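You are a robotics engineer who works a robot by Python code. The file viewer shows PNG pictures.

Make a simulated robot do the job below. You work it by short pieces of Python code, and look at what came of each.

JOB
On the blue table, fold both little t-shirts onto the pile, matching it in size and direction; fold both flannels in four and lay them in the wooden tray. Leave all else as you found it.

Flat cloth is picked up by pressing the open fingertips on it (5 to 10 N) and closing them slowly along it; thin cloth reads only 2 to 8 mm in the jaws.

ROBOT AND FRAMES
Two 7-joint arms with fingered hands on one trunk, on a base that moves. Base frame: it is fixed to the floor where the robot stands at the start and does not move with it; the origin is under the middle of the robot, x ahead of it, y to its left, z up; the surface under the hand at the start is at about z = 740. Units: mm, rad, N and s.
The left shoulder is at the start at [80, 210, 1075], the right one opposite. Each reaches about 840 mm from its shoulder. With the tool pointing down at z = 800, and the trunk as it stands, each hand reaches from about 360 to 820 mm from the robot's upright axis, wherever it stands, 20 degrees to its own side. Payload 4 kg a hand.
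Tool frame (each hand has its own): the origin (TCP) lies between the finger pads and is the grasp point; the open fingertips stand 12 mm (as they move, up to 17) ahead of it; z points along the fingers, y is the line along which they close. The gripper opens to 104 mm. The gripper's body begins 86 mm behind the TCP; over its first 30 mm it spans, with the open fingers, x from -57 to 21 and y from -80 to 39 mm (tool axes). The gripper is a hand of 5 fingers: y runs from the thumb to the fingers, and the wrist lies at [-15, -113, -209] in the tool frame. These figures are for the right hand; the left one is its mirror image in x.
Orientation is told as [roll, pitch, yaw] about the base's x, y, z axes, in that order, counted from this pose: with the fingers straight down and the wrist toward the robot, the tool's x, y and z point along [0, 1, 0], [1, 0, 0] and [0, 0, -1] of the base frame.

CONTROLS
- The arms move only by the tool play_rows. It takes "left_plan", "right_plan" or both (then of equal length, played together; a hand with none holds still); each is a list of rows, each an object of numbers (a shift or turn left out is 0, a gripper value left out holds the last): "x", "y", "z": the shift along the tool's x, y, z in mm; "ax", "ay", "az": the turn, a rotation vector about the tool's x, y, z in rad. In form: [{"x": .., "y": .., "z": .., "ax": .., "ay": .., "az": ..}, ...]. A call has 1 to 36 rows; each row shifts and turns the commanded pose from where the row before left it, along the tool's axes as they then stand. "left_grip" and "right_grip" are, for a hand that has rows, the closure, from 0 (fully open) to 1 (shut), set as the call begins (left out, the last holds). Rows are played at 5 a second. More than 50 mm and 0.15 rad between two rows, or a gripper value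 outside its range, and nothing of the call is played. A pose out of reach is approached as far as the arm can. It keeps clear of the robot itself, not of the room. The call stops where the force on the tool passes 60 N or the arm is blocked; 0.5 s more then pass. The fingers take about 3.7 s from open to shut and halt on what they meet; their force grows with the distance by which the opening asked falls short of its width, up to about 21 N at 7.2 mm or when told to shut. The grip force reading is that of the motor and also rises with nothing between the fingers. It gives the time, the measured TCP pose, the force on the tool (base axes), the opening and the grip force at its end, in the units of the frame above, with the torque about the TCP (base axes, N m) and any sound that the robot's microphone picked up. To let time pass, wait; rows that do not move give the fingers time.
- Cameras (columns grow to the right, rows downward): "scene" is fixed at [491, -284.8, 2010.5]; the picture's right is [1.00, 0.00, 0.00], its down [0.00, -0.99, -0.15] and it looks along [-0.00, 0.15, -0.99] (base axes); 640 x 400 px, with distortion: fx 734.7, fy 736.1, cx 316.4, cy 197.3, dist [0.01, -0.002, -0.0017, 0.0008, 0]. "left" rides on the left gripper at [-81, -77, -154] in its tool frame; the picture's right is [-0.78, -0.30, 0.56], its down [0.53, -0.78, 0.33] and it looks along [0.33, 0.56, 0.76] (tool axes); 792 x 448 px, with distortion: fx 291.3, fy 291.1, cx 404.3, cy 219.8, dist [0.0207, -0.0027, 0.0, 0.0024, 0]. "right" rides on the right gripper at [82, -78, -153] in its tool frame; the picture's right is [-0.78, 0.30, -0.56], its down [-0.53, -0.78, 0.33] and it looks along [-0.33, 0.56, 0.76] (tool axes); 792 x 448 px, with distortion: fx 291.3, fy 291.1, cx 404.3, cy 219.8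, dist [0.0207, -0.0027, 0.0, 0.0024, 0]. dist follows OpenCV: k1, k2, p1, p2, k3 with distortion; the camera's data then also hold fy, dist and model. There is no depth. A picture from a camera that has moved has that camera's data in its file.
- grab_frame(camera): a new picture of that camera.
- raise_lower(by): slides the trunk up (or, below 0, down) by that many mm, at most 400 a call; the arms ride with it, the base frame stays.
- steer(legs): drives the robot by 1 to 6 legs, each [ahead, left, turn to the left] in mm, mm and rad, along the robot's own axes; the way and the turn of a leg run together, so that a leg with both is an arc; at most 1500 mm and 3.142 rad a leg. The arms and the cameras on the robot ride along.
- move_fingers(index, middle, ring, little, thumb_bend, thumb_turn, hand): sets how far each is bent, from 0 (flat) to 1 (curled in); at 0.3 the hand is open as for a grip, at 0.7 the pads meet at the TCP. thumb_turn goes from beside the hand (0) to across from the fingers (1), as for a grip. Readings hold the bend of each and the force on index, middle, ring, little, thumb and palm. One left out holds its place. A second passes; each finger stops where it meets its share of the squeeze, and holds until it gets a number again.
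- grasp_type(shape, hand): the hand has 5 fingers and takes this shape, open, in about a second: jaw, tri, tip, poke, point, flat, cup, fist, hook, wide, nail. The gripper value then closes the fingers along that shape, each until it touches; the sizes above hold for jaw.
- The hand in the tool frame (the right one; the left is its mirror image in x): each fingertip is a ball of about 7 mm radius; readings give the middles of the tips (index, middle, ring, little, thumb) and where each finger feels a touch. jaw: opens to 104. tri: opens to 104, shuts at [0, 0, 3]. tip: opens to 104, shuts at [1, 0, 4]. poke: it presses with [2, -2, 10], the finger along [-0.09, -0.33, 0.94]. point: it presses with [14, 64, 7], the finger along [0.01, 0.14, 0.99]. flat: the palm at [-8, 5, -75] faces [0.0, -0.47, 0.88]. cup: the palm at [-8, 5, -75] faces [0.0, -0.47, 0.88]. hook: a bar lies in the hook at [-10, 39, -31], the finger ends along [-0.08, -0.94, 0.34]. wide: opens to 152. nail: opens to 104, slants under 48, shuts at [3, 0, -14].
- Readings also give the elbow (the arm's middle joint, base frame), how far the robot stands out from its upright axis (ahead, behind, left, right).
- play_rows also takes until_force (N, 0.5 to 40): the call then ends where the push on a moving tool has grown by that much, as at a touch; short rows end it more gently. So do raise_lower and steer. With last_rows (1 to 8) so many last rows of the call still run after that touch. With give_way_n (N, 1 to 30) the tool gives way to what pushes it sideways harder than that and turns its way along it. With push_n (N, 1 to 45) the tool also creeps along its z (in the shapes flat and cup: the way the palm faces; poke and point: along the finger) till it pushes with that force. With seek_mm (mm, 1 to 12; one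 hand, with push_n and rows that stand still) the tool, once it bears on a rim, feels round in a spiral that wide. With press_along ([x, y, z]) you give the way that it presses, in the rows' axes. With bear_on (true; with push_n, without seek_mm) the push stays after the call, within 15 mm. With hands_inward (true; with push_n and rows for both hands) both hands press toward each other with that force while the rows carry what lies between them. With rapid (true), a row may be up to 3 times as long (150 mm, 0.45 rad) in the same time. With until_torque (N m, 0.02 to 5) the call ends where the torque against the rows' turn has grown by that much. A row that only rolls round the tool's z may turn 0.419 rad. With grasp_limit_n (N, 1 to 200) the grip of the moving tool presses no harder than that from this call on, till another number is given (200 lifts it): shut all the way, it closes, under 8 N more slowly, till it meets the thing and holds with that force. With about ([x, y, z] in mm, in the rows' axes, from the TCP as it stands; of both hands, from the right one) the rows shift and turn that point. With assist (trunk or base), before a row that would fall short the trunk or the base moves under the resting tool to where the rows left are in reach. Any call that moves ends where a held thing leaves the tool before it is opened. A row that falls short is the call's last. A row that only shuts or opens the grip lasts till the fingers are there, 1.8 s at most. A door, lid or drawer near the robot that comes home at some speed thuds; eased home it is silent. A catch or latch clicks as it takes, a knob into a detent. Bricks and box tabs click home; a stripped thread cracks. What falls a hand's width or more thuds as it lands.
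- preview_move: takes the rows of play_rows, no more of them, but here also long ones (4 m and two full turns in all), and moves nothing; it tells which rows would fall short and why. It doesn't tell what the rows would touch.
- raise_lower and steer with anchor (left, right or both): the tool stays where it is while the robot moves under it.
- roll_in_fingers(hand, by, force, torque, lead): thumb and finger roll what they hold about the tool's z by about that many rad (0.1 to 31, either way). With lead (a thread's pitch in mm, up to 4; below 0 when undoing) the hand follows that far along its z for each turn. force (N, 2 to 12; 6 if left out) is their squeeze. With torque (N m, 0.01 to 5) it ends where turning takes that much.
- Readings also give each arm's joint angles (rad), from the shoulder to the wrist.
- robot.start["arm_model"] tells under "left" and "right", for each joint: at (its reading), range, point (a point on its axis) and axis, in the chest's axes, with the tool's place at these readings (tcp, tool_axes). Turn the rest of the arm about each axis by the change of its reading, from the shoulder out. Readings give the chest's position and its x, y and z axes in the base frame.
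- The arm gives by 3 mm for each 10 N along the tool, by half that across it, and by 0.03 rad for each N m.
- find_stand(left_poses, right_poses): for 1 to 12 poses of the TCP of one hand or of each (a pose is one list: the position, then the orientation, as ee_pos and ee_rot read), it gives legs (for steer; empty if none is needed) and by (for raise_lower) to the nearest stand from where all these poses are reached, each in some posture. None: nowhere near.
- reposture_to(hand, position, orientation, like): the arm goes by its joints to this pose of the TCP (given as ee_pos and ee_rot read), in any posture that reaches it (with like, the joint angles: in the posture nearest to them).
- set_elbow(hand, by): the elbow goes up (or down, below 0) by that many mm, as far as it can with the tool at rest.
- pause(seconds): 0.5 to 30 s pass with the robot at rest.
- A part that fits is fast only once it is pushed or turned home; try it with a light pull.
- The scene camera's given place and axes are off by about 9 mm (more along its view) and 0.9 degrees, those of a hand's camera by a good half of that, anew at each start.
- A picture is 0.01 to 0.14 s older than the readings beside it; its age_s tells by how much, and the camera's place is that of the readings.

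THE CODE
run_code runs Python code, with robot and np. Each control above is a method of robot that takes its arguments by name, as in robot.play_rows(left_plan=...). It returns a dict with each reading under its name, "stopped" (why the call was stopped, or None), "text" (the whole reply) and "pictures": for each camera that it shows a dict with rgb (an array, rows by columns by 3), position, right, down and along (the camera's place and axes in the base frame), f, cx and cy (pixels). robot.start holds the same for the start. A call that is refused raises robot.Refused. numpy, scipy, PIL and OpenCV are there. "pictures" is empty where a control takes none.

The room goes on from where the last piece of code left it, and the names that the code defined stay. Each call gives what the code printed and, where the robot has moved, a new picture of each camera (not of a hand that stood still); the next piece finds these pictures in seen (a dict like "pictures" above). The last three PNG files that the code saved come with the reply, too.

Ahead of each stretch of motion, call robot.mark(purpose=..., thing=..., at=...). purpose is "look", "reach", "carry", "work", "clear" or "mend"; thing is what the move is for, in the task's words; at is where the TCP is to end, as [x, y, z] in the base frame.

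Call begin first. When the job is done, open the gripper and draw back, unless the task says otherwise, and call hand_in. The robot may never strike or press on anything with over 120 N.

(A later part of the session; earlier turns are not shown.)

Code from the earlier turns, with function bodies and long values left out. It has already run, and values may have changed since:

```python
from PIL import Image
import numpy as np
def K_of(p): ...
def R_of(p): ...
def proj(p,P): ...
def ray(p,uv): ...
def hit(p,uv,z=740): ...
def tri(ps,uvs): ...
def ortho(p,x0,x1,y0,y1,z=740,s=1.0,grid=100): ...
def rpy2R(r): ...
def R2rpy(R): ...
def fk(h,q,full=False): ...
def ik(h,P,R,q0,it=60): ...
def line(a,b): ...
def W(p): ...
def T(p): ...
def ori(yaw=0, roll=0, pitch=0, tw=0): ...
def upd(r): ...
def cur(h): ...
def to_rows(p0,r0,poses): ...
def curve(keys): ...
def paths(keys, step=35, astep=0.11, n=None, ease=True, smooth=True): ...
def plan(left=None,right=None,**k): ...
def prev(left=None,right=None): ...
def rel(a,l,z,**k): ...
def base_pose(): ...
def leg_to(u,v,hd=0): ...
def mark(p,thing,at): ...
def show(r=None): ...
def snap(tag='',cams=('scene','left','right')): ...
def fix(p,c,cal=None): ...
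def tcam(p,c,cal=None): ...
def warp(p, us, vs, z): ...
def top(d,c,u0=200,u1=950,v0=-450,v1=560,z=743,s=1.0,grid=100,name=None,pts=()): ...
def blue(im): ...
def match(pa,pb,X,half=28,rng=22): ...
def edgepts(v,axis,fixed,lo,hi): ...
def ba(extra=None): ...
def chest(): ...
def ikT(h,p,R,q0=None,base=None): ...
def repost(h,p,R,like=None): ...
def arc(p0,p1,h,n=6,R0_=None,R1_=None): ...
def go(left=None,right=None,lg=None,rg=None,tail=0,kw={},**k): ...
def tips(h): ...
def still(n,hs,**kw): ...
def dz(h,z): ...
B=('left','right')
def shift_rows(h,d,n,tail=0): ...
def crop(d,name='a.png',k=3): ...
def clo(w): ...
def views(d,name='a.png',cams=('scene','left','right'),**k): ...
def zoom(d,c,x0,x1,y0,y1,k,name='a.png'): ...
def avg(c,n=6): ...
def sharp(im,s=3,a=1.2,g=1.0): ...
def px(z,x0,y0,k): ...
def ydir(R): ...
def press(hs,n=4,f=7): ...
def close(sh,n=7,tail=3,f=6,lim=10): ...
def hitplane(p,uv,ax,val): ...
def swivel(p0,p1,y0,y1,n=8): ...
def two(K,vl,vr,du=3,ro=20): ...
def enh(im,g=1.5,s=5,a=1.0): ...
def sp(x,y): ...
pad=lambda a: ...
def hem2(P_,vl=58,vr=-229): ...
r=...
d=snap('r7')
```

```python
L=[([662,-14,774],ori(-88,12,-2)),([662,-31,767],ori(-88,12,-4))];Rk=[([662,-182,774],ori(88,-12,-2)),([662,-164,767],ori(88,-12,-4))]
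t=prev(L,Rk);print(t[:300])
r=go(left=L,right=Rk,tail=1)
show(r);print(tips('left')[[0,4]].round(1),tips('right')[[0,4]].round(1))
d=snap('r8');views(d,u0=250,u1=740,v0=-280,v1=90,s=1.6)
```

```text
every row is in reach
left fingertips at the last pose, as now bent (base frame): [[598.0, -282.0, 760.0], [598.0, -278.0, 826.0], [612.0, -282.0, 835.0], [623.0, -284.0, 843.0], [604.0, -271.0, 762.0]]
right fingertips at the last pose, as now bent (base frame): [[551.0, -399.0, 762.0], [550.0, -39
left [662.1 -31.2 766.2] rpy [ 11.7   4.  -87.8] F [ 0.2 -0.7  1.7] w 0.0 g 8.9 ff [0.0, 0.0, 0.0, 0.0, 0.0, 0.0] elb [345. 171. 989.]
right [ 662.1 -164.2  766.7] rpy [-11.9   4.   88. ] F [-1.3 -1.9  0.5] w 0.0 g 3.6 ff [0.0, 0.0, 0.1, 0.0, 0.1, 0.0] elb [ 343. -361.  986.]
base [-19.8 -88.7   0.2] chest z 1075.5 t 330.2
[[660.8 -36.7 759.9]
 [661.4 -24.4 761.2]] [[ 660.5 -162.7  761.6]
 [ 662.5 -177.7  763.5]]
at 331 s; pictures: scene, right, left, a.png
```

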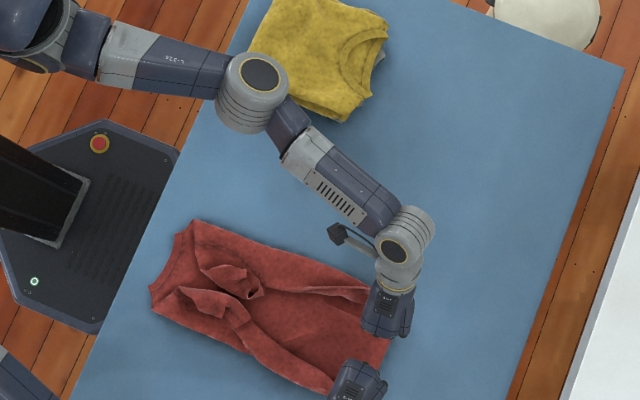

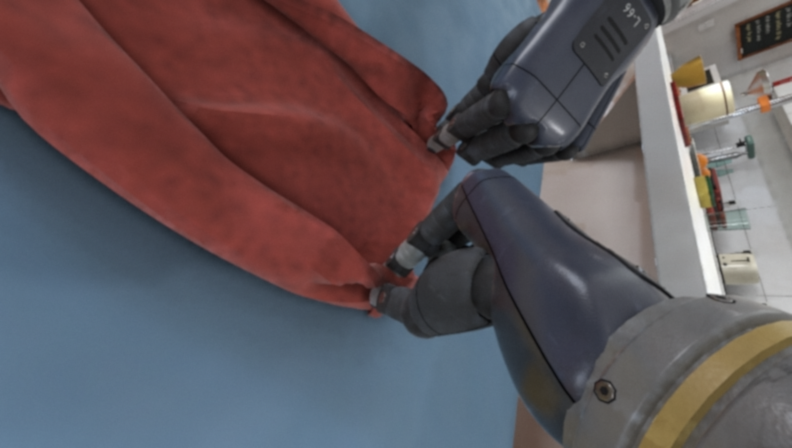

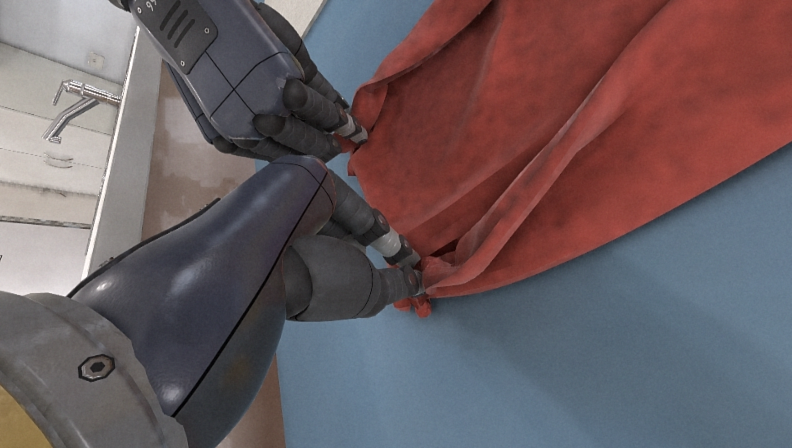

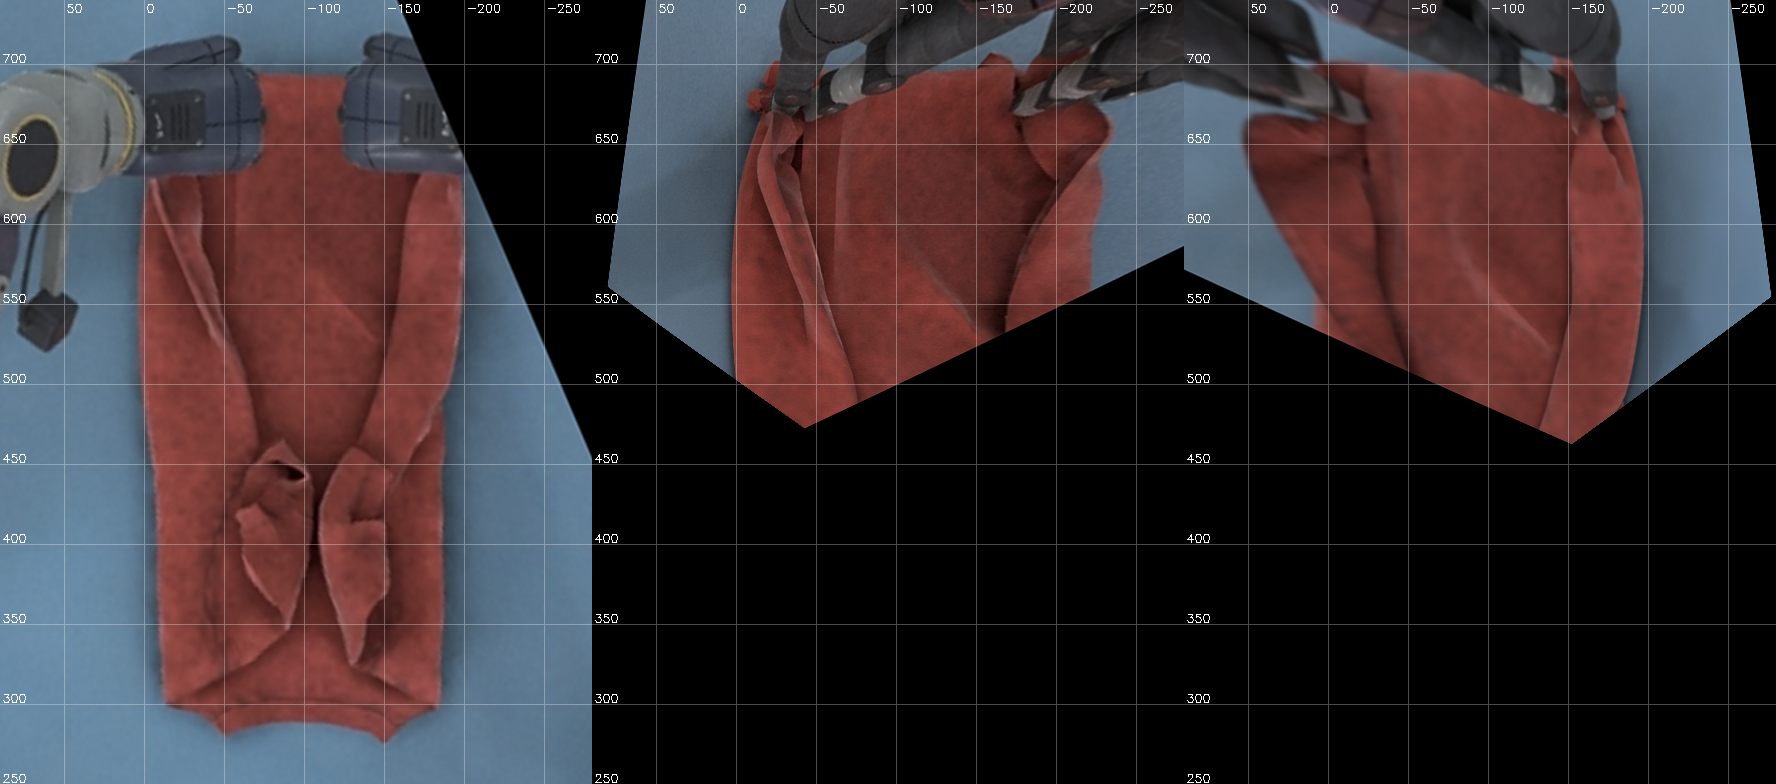

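```python
mark('clear','red t-shirt',[665,-20,810])
r=upd(robot.play_rows(left_plan=shift_rows('left',[0,-12,-4],4,tail=2),right_plan=shift_rows('right',[0,12,-4],4,tail=2),left_grip=clo(26),right_grip=clo(26)))
show(r)
r=go(left=[([662,-45,790],ori(-88,12,-2)),([668,-25,815],ori(-70,5,0))],right=[([662,-150,790],ori(88,-12,-2)),([668,-170,815],ori(70,-5,0))],tail=1)
show(r)
d=snap('r9');views(d,u0=250,u1=740,v0=-280,v1=90,s=1.6)
```

```text
left [661.7 -43.3 762.7] rpy [ 11.7   4.  -87.8] F [-1.2  0.2  1.3] w 26.3 g 0.2 ff [0.0, 0.1, 0.0, 0.0, 0.0, 0.0] elb [346. 163. 988.]
right [ 662.5 -152.   762.7] rpy [-11.9   4.   88. ] F [-2.3 -2.3  1.3] w 27.8 g 0.1 ff [0.0, 0.0, 0.1, 0.1, 0.0, 0.0] elb [ 344. -353.  985.]
base [-19.8 -88.7   0.2] chest z 1075.5 t 332.2
left [668.1 -25.5 815.3] rpy [  5.3   0.  -69.9] F [-0.9  0.6  0.7] w 26.3 g 0.0 ff [0.1, 0.1, 0.0, 0.0, 0.0, 0.0] elb [ 344.  195. 1003.]
right [ 667.2 -169.9  815. ] rpy [-5.1  0.  69.9] F [-1.3  0.6  1.8] w 27.8 g 0.1 ff [0.0, 0.0, 0.0, 0.0, 0.0, 0.0] elb [ 342. -382. 1000.]
base [-19.8 -88.7   0.2] chest z 1075.8 t 334.1
at 334 s; pictures: scene, right, left, a.png
```

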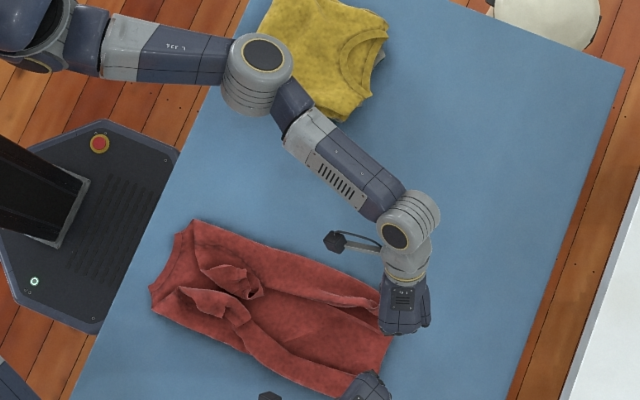

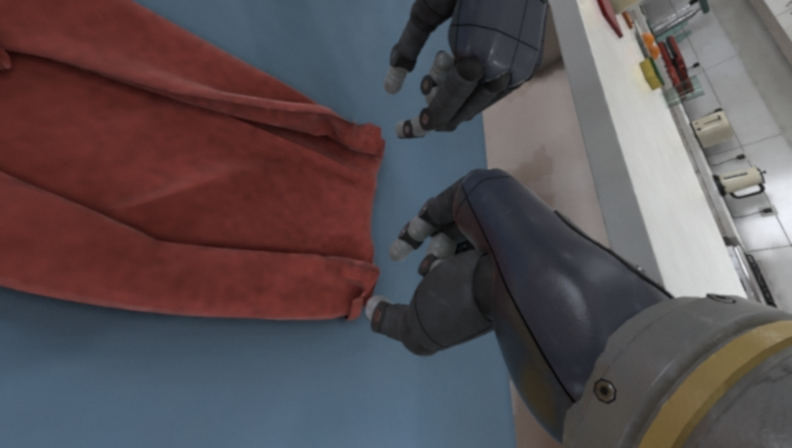

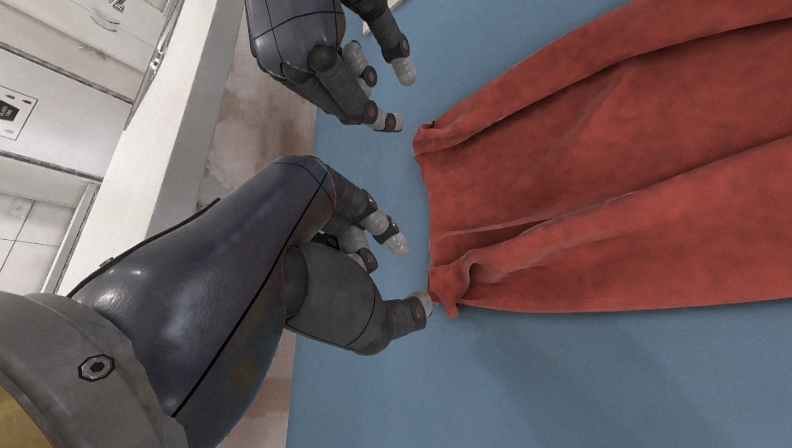

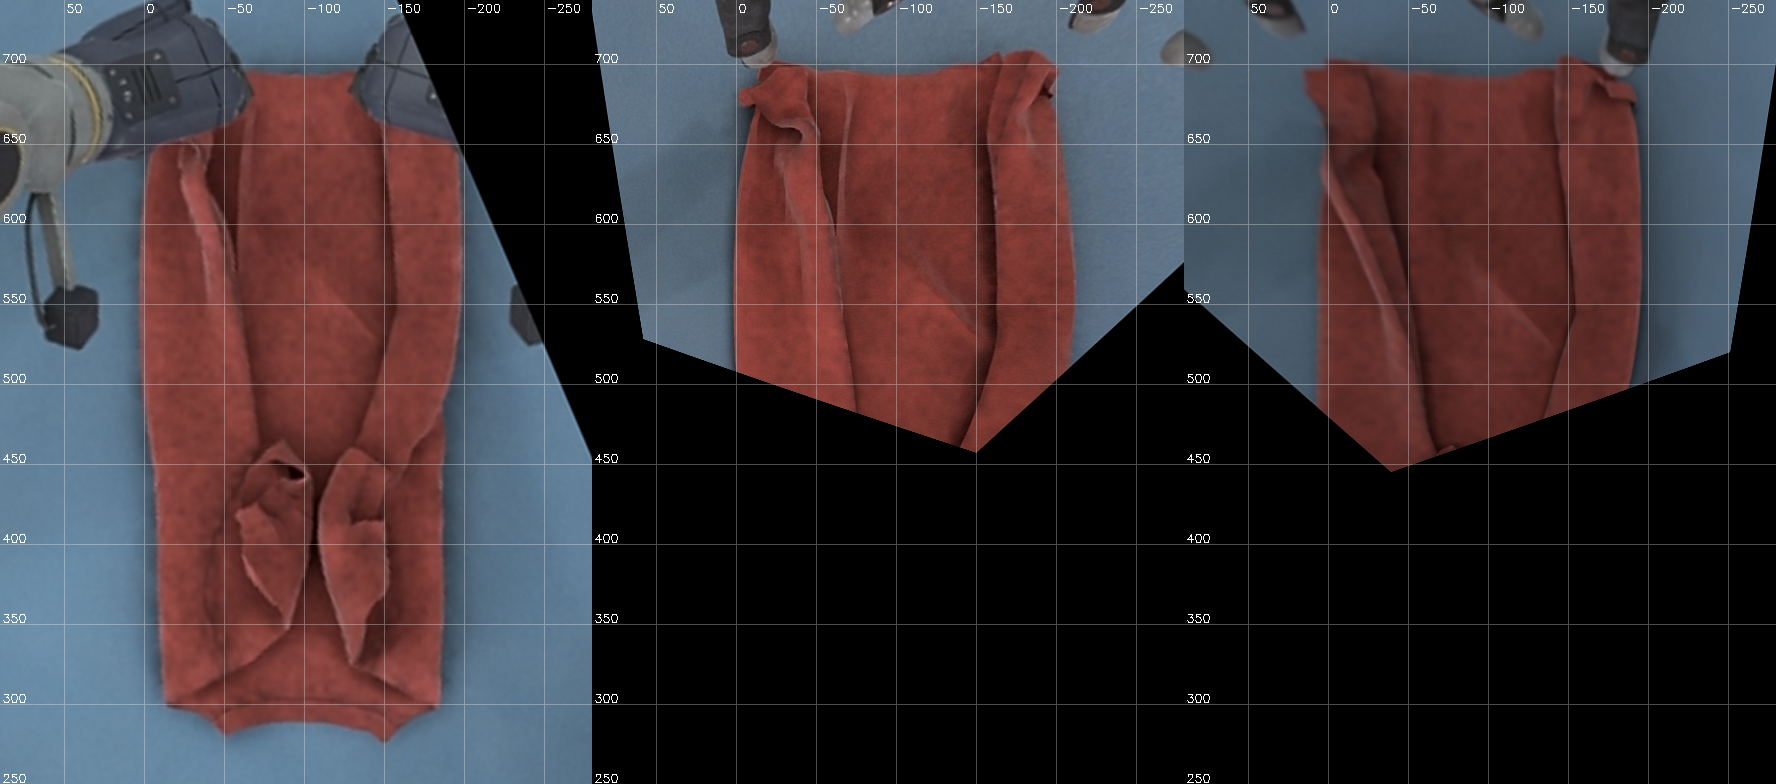

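```python
mark('reach','red t-shirt',[682,-30,757])
L=[([678,-15,815],ori(-30,-8,0)),([681,-28,790],ori(0,-20,-5))];Rk=[([678,-180,815],ori(30,8,0)),([683,-166,790],ori(0,20,-5))]
print(prev(L+[([681,-28,755],ori(0,-20,-5))],Rk+[([683,-166,755],ori(0,20,-5))])[:600])
r=go(left=L,right=Rk,lg=clo(48),rg=clo(48),tail=1)
show(r);print(tips('left').round(1),tips('right').round(1))
d=snap('r10');views(d,u0=500,u1=760,v0=-250,v1=60,s=2,grid=20)
```

```text
every row is in reach
left fingertips at the last pose, as now bent (base frame): [[638.0, -290.0, 749.0], [629.0, -258.0, 796.0], [634.0, -241.0, 798.0], [638.0, -229.0, 801.0], [600.0, -274.0, 753.0]]
right fingertips at the last pose, as now bent (base frame): [[589.0, -417.0, 750.0], [561.0, -433.0, 796.0], [552.0, -449.0, 800.0], [546.0, -461.0, 801.0], [550.0, -402.0, 754.0]]
left [680.2 -27.8 789.5] rpy [-20.3   5.1  -0. ] F [-1.5  0.2  1.4] w 47.4 g 0.1 ff [0.1, 0.0, 0.0, 0.0, 0.0, 0.0] elb [330. 225. 985.]
right [ 683.  -165.9  790.1] rpy [19.9  4.9  0.1] F [-0.9  1.1  2.8] w 48.1 g 0.0 ff [0.0, 0.1, 0.1, 0.1, 0.0, 0.0] elb [ 326. -407.  980.]
base [-19.8 -88.7   0.2] chest z 1075.1 t 337.7
[[710.6 -28.1 782.8]
 [679.5  -3.3 830.6]
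 [676.9  14.7 833.2]
 [676.5  28.  835.4]
 [647.9 -29.6 789.7]] [[ 713.3 -164.5  783.2]
 [ 682.8 -189.9  830.7]
 [ 679.1 -208.5  834.5]
 [ 678.7 -222.3  836.1]
 [ 649.6 -165.2  790.2]]
at 338 s; pictures: scene, right, left, a.png
```

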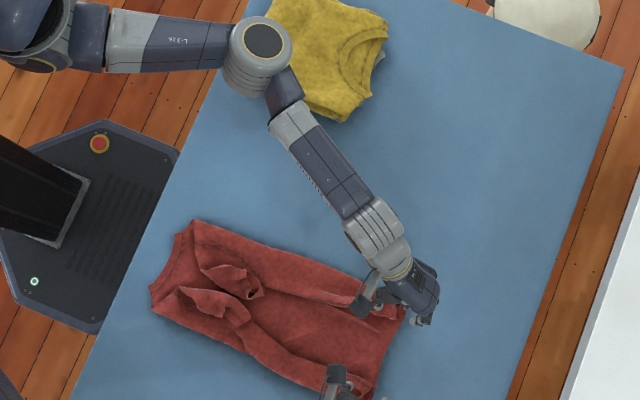

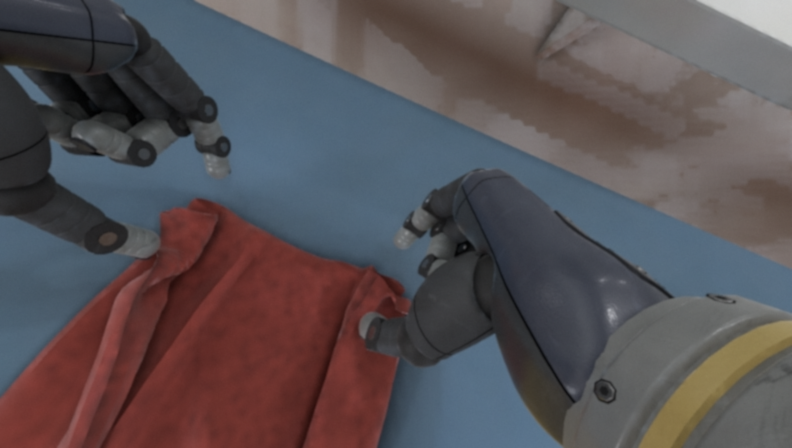

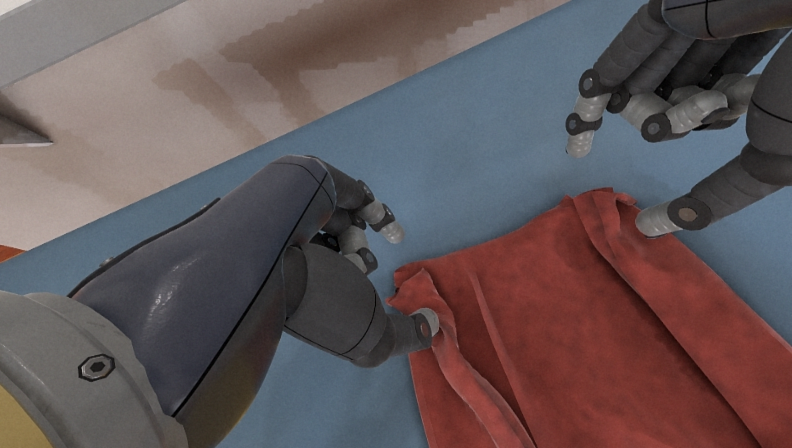

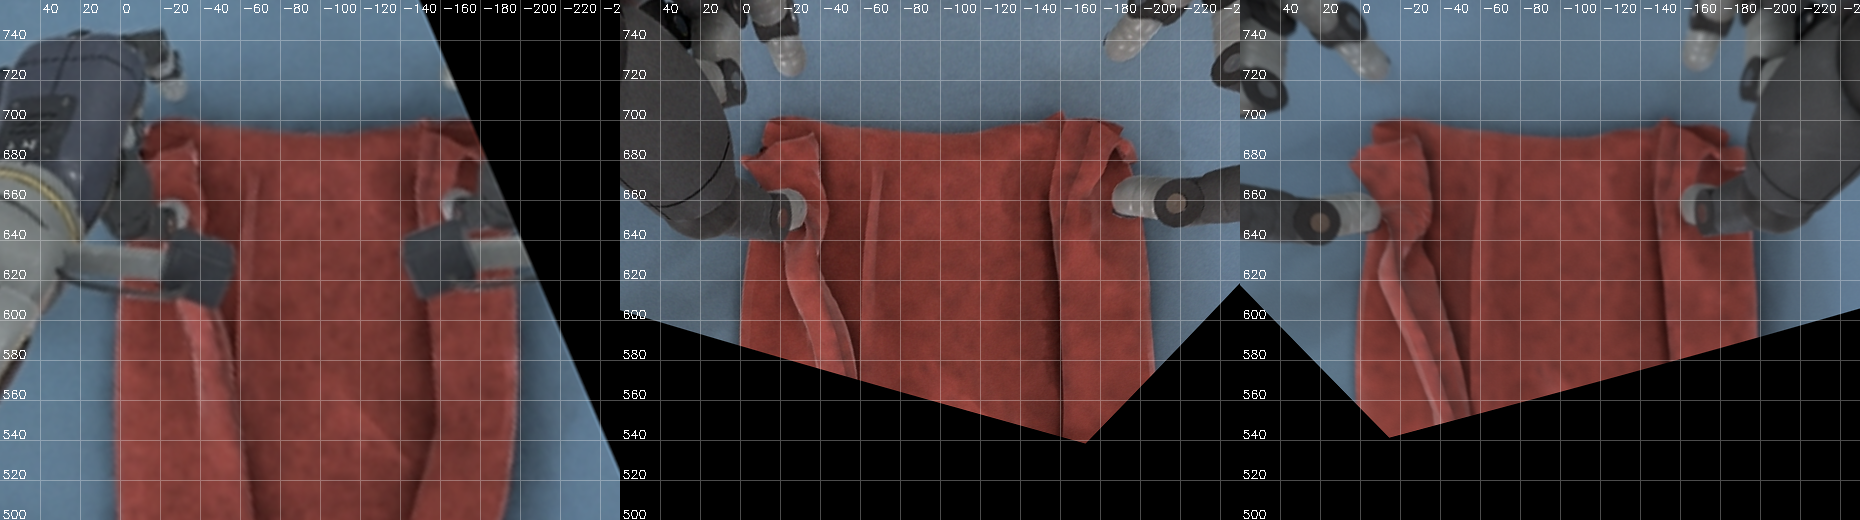

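```python
r=go(left=[([682,-26,756],ori(0,-20,-5))],right=[([682,-166,756],ori(0,20,-5))],tail=1)
show(r)
r=press(B,2,4);show(r)
mark('work','red t-shirt',[672,-26,754])
r=close({'left':-10,'right':-10},n=7,tail=3,f=4,lim=10);show(r)
d=snap('r11');crop(d)
```

```text
left [681.8 -25.2 756. ] rpy [-19.8   5.3  -0.1] F [-0.5  1.   0.4] w 47.4 g 0.1 ff [0.0, 0.0, 0.0, 0.0, 0.1, 0.0] elb [327. 217. 970.]
right [ 681.9 -166.6  756.2] rpy [19.8  4.8  0.1] F [-0.2 -2.   1. ] w 48.1 g 0.1 ff [0.1, 0.0, 0.0, 0.0, 0.1, 0.0] elb [ 323. -404.  967.]
base [-19.8 -88.7   0.2] chest z 1074.7 t 338.8
left [681.8 -26.1 754.6] rpy [-19.8   5.2  -0. ] F [0.1 1.4 3.4] w 47.7 g 0.0 ff [1.0, 0.0, 0.0, 0.0, 0.0, 0.0] elb [326. 217. 969.]
right [ 681.8 -165.6  755.4] rpy [20.3  5.1  0.2] F [ 0.3 -2.3  0.6] w 48.1 g 0.1 ff [0.1, 0.1, 0.0, 0.1, 0.1, 0.0] elb [ 322. -403.  966.]
base [-19.8 -88.7   0.2] chest z 1074.7 t 339.6
left tips [[675.2, -30.7, 750.9], [658.4, -28.4, 750.9]] w 0.0 g 9.8
right tips [[677.7, -161.3, 749.0], [661.5, -162.6, 750.7]] w 0.0 g 9.7
left [671.9 -26.6 753.6] rpy [-19.9   5.3  -0. ] F [-1.   0.3  4.2] w 0.0 g 9.8 ff [0.0, 0.0, 0.1, 0.1, 0.0, 0.0] elb [323. 224. 965.]
right [ 671.9 -164.   754.2] rpy [20.4  5.   0.1] F [-0.3 -1.1  4.1] w 0.0 g 9.7 ff [0.1, 0.0, 0.0, 0.1, 0.0, 0.1] elb [ 317. -410.  962.]
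base [-19.8 -88.7   0.2] chest z 1074.8 t 342.3
at 343 s; pictures: scene, right, left, a.png
```

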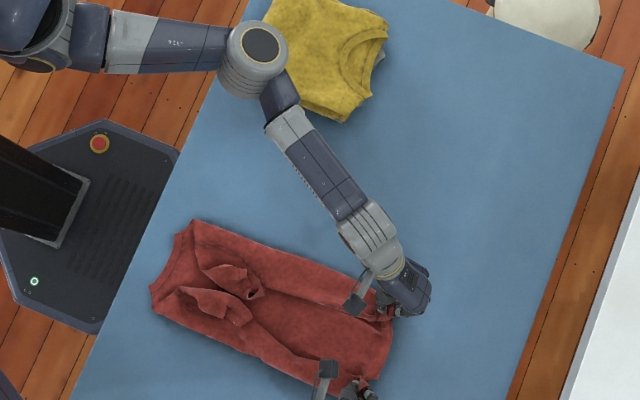

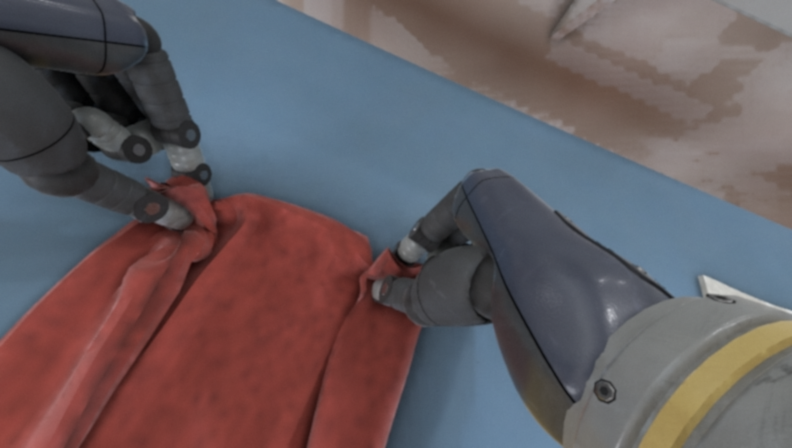

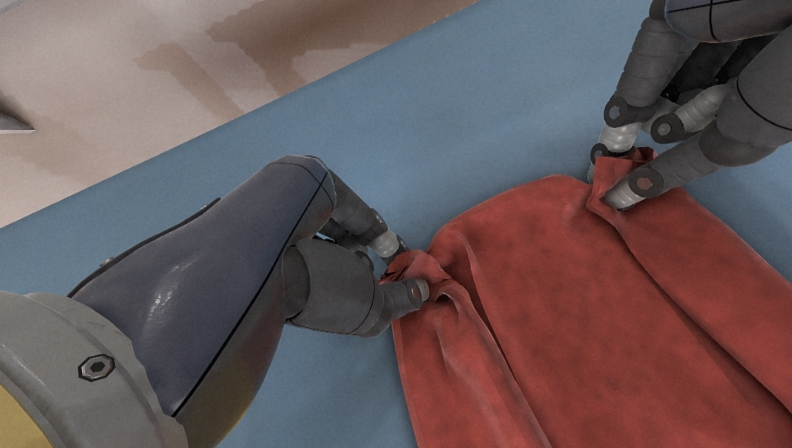

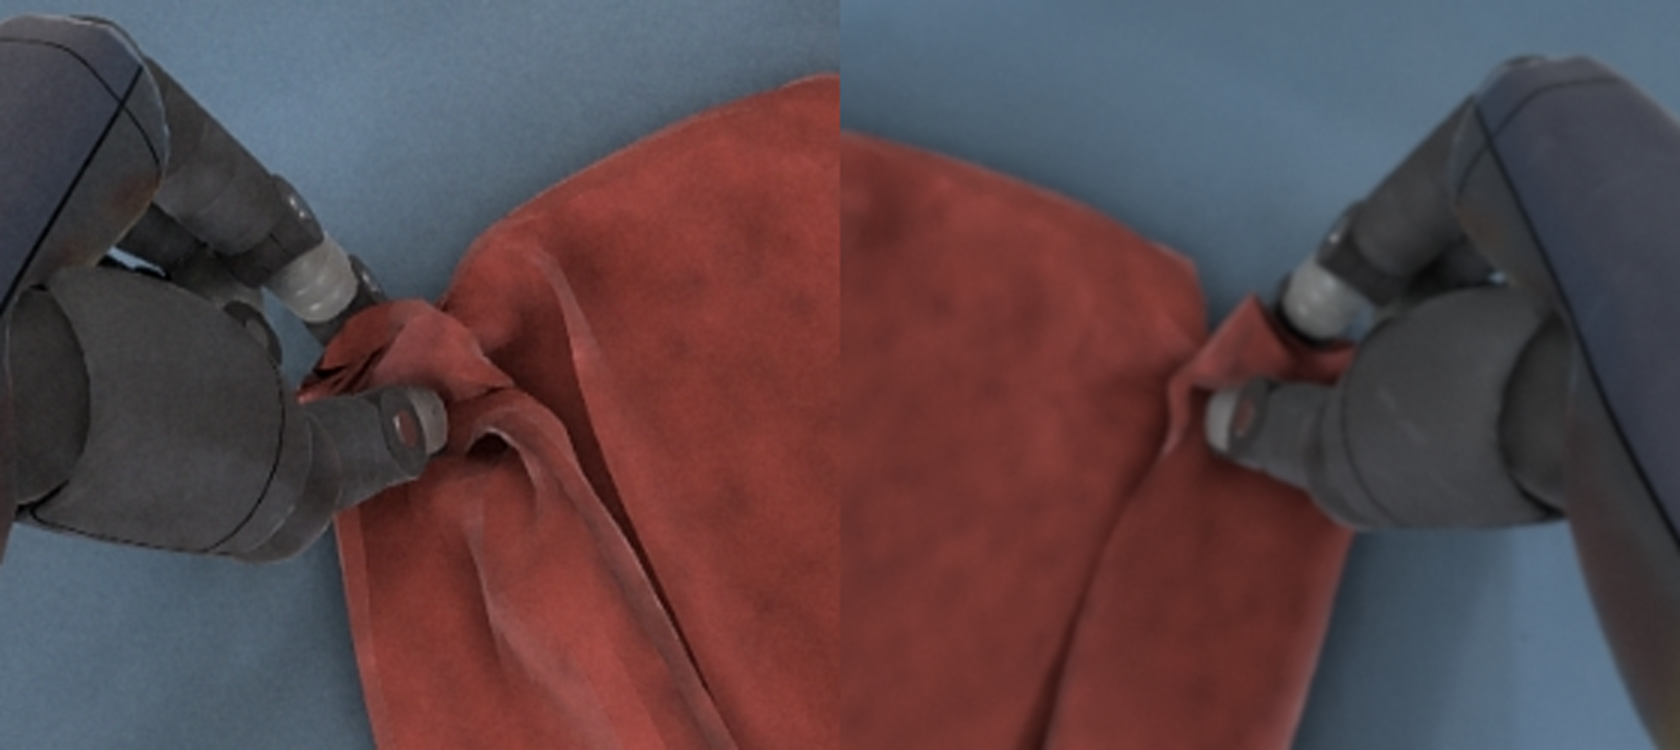

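```python
mark('work','red t-shirt',[570,-26,868])
K=two([(666,790,0),(630,840,8),(570,868,16)],-25,-166,du=0)
r=go(**K,tail=1)
show(r)
d=snap('r12');views(d,u0=250,u1=740,v0=-280,v1=90,s=1.6)
```

```text
left [568.9 -25.5 866.4] rpy [-20. -16.  -0.] F [0.7 0.7 0.6] w 0.0 g 10.0 ff [0.0, 0.0, 0.0, 0.1, 0.1, 0.0] elb [257. 313. 950.]
right [ 569.8 -165.6  865.2] rpy [ 19.7 -15.9  -0. ] F [ 0.1 -1.7 -0.6] w 0.0 g 10.0 ff [0.1, 0.0, 0.0, 0.1, 0.1, 0.1] elb [ 248. -496.  946.]
base [-19.8 -88.7   0.2] chest z 1075.9 t 344.6
at 345 s; pictures: scene, right, left, a.png
```

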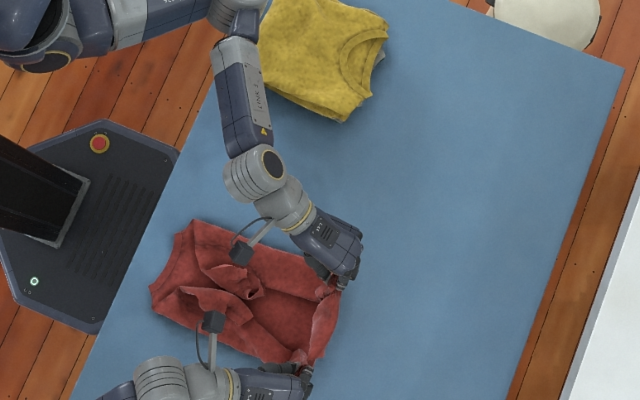

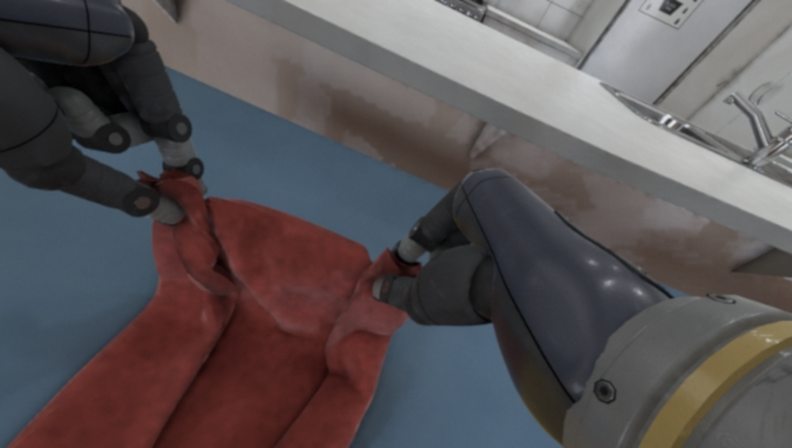

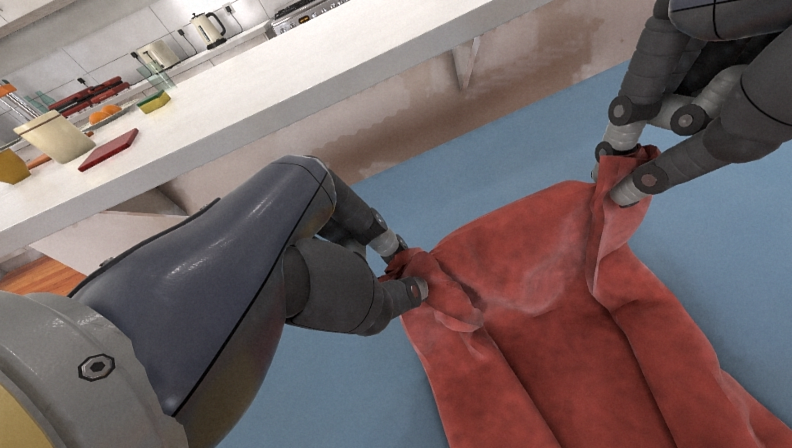

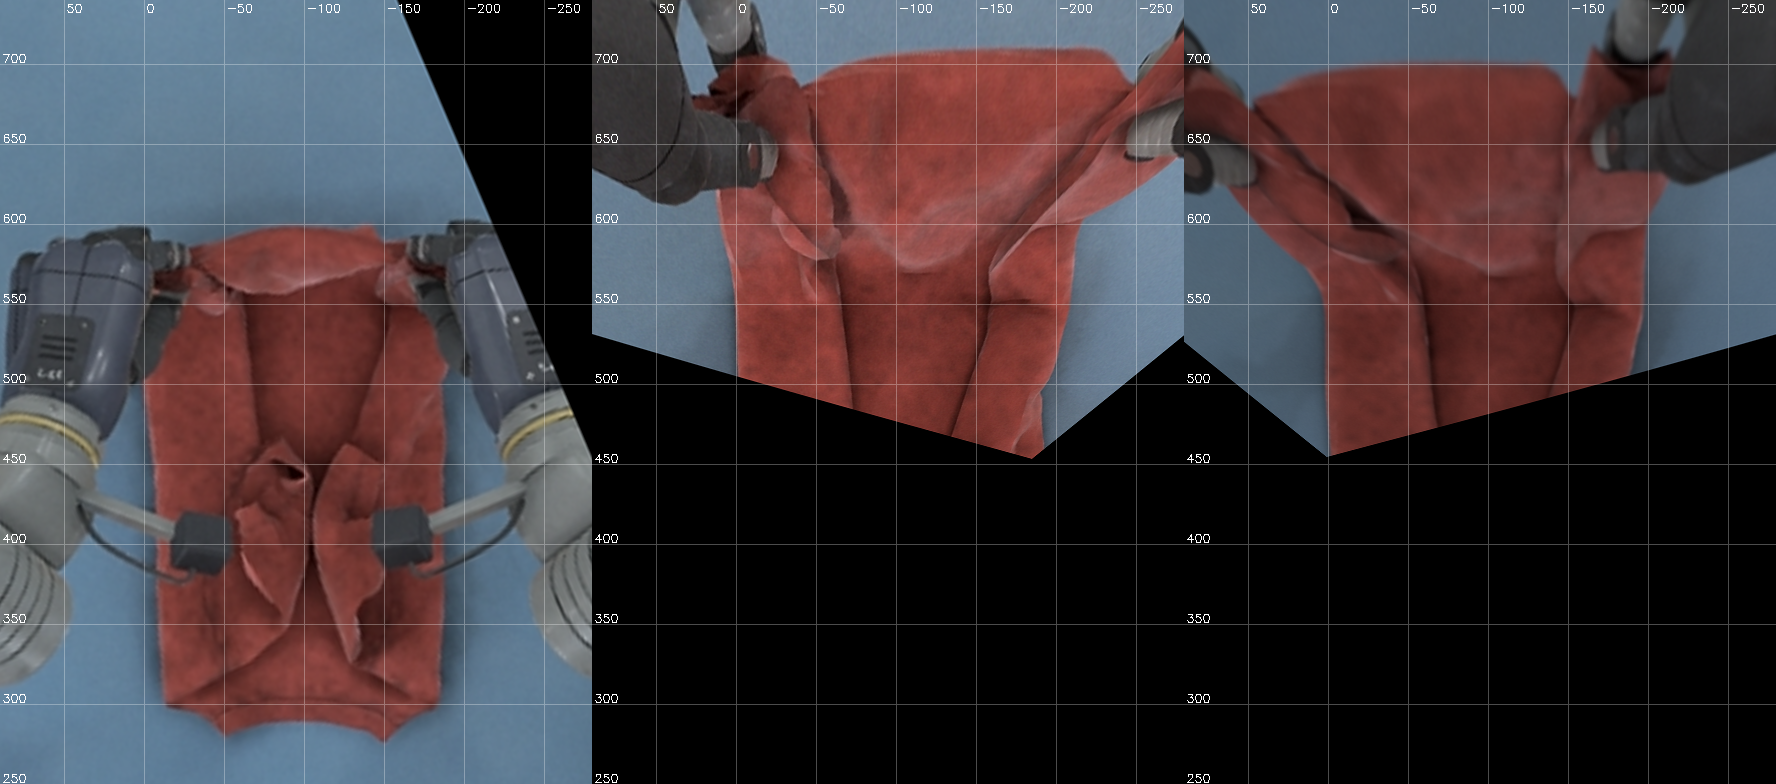

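```python
mark('work','red t-shirt',[340,-27,792])
r=upd(robot.steer(legs=[leg_to(-170,-89)]));show(r)
K=two([(385,842,30),(352,808,42),(342,795,45)],-27,-168,du=0)
print(prev(**K)[:500])
r=go(**K,tail=1)
show(r)
d=snap('r13');views(d,u0=230,u1=640,v0=-280,v1=90,s=1.6)
```

```text
left [413.7 -26.9 868.4] rpy [-20.  -16.4  -0.2] F [-0.4  1.1  0.8] w 0.0 g 10.0 ff [0.0, 0.0, 0.1, 0.0, 0.0, 0.0] elb [106. 312. 950.]
right [ 414.1 -166.5  867.6] rpy [ 19.7 -16.1  -0. ] F [-0.4 -0.5  0.2] w 0.0 g 9.8 ff [0.0, 0.0, 0.1, 0.0, 0.1, 0.0] elb [  95. -496.  946.]
base [-169.6  -90.2    0.1] chest z 1075.9 t 345.9
every row is in reach
left fingertips at the last pose, as now bent (base frame): [[316.0, -160.0, 794.0], [286.0, -114.0, 828.0], [290.0, -97.0, 828.0], [294.0, -84.0, 827.0], [304.0, -155.0, 783.0]]
right fingertips at the last pose, as now bent (base frame): [[266.0, -286.0, 795.0], [211.0, -297.0, 827.0], [201.0, -313.0, 827.0], [196.0, -324.0, 826.0], [255.0, -283.0, 784.0]]
left [345.8 -26.1 793.1] rpy [-19.9 -44.7  -0.3] F [ 1.3 -0.3  1.5] w 0.0 g 10.4 ff [0.0, 0.0, 0.0, 0.0, 0.0, 0.0] elb [-83. 269. 814.]
right [ 345.7 -167.9  792.5] rpy [ 19.7 -44.8  -0. ] F [ 1.3 -4.1  0.1] w 0.0 g 9.9 ff [0.0, 0.0, 0.0, 0.0, 0.1, 0.0] elb [-108. -433.  808.]
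base [-170.1  -90.2    0.1] chest z 1076.0 t 349.2
at 349 s; pictures: scene, right, left, a.png
```

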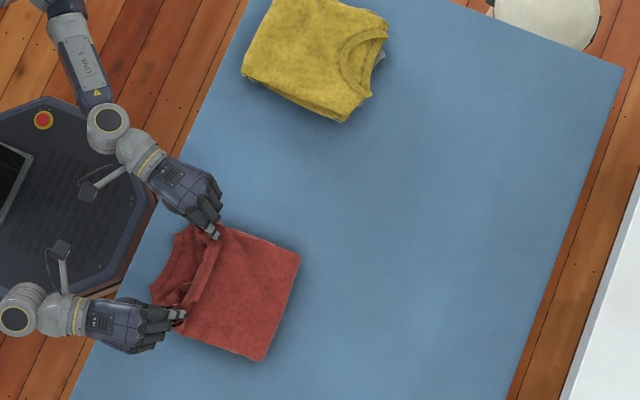

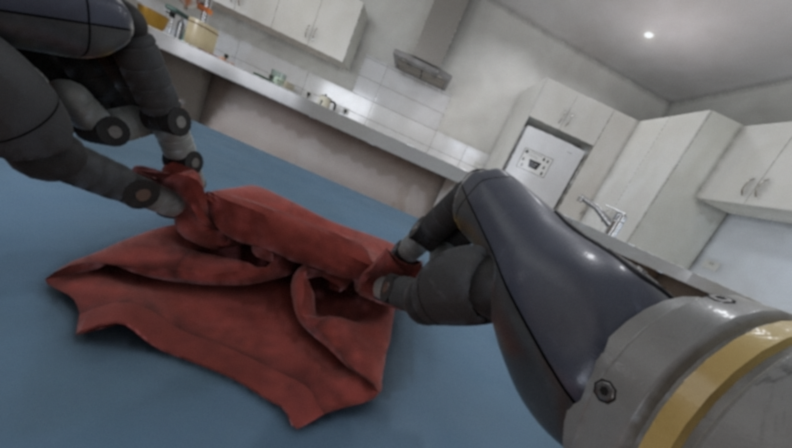

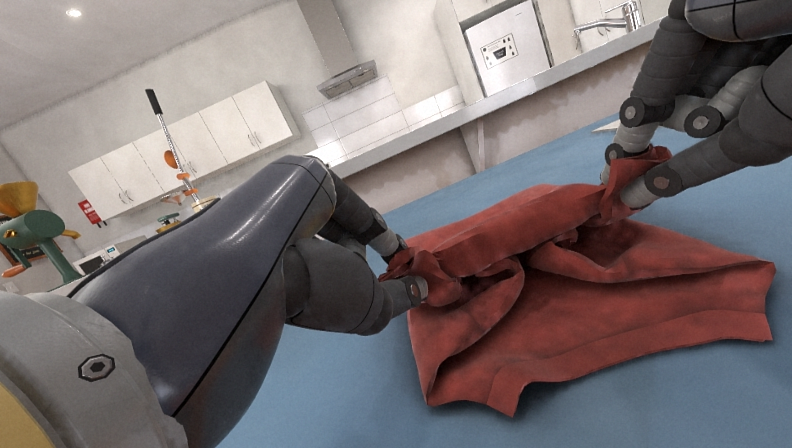

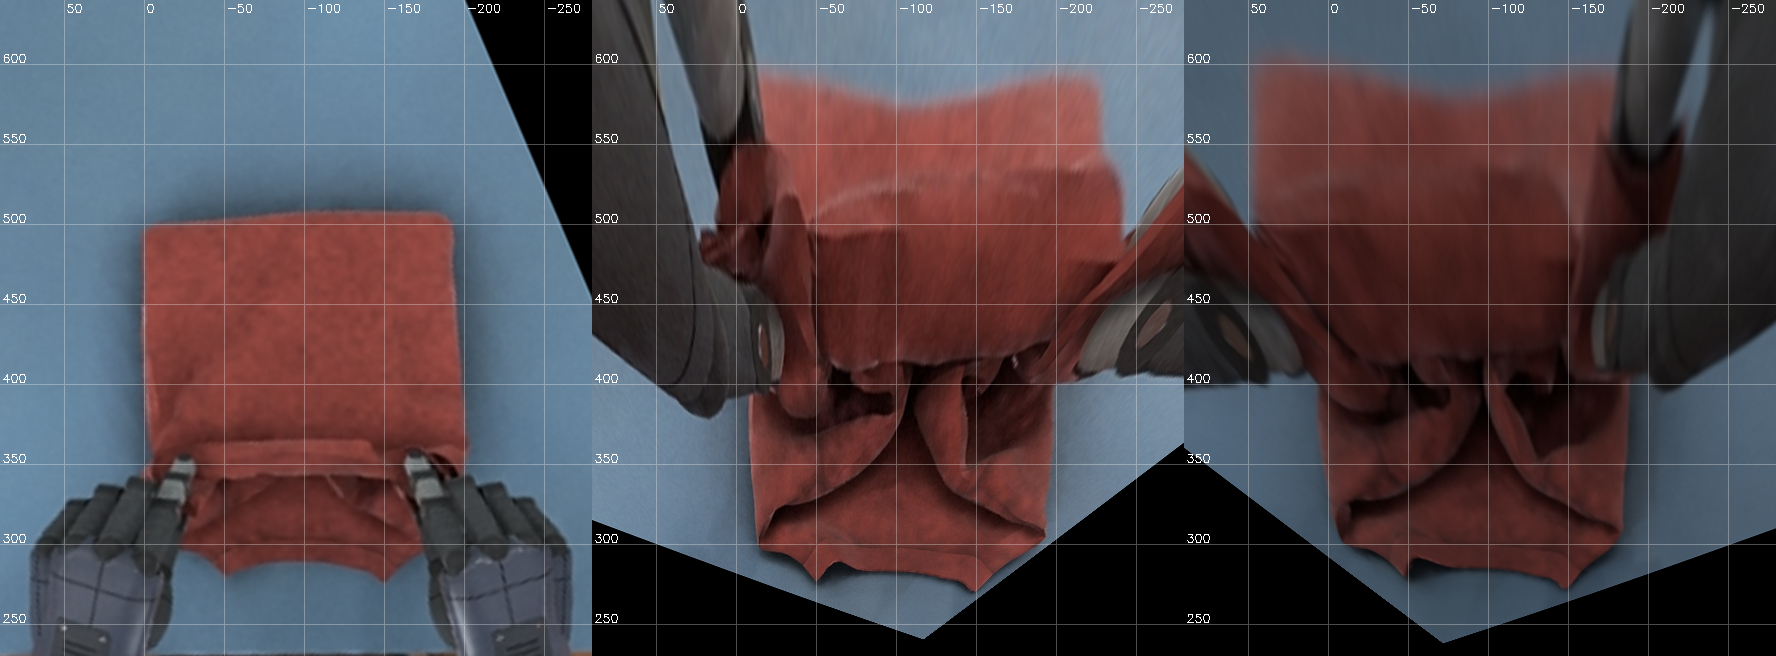

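```python
r=go(left=[([340,-27,783],ori(0,-20,45))],right=[([331,-167,783],ori(0,20,45))],tail=0)
mark('clear','red t-shirt',[330,-20,850])
r=upd(robot.play_rows(left_plan=[dict(y=3)]*4+[{}]*2,right_plan=[dict(y=3)]*4+[{}]*2,left_grip=clo(26),right_grip=clo(26)));print(r['stopped'])
show(r)
r=go(left=[([328,-22,808],ori(0,-20,43)),([345,-18,850],ori(0,-20,32))],right=[([319,-172,808],ori(0,20,43)),([343,-176,850],ori(0,20,32))],tail=0)
show(r)
d=snap('r14');views(d,u0=230,u1=640,v0=-280,v1=90,s=1.6)
```

```text
None
left [348.6 -27.7 791.3] rpy [-20.2 -45.3   0.5] F [ 0.5 -1.1  0.1] w 30.0 g 0.0 ff [0.1, 0.1, 0.0, 0.0, 0.0, 0.0] elb [-87. 262. 810.]
right [ 339.6 -167.9  791.9] rpy [ 20.  -45.1   0.2] F [-0.6 -2.8  0.9] w 27.8 g 0.1 ff [0.1, 0.1, 0.0, 0.0, 0.0, 0.0] elb [-103. -452.  818.]
base [-170.1  -90.2    0.1] chest z 1076.0 t 351.5
left [345.3 -18.  850.3] rpy [-20.1 -31.8  -0.3] F [ 0.4 -0.4  0.2] w 23.7 g 0.2 ff [0.0, 0.1, 0.0, 0.1, 0.1, 0.0] elb [ -1. 315. 863.]
right [ 343.  -176.1  849.9] rpy [ 20.2 -31.9  -0.1] F [ 1.8 -2.1  0.3] w 27.4 g 0.2 ff [0.0, 0.0, 0.0, 0.0, 0.0, 0.0] elb [ -11. -507.  876.]
base [-170.1  -90.2    0.1] chest z 1076.0 t 352.8
at 354 s; pictures: scene, right, left, a.png
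```

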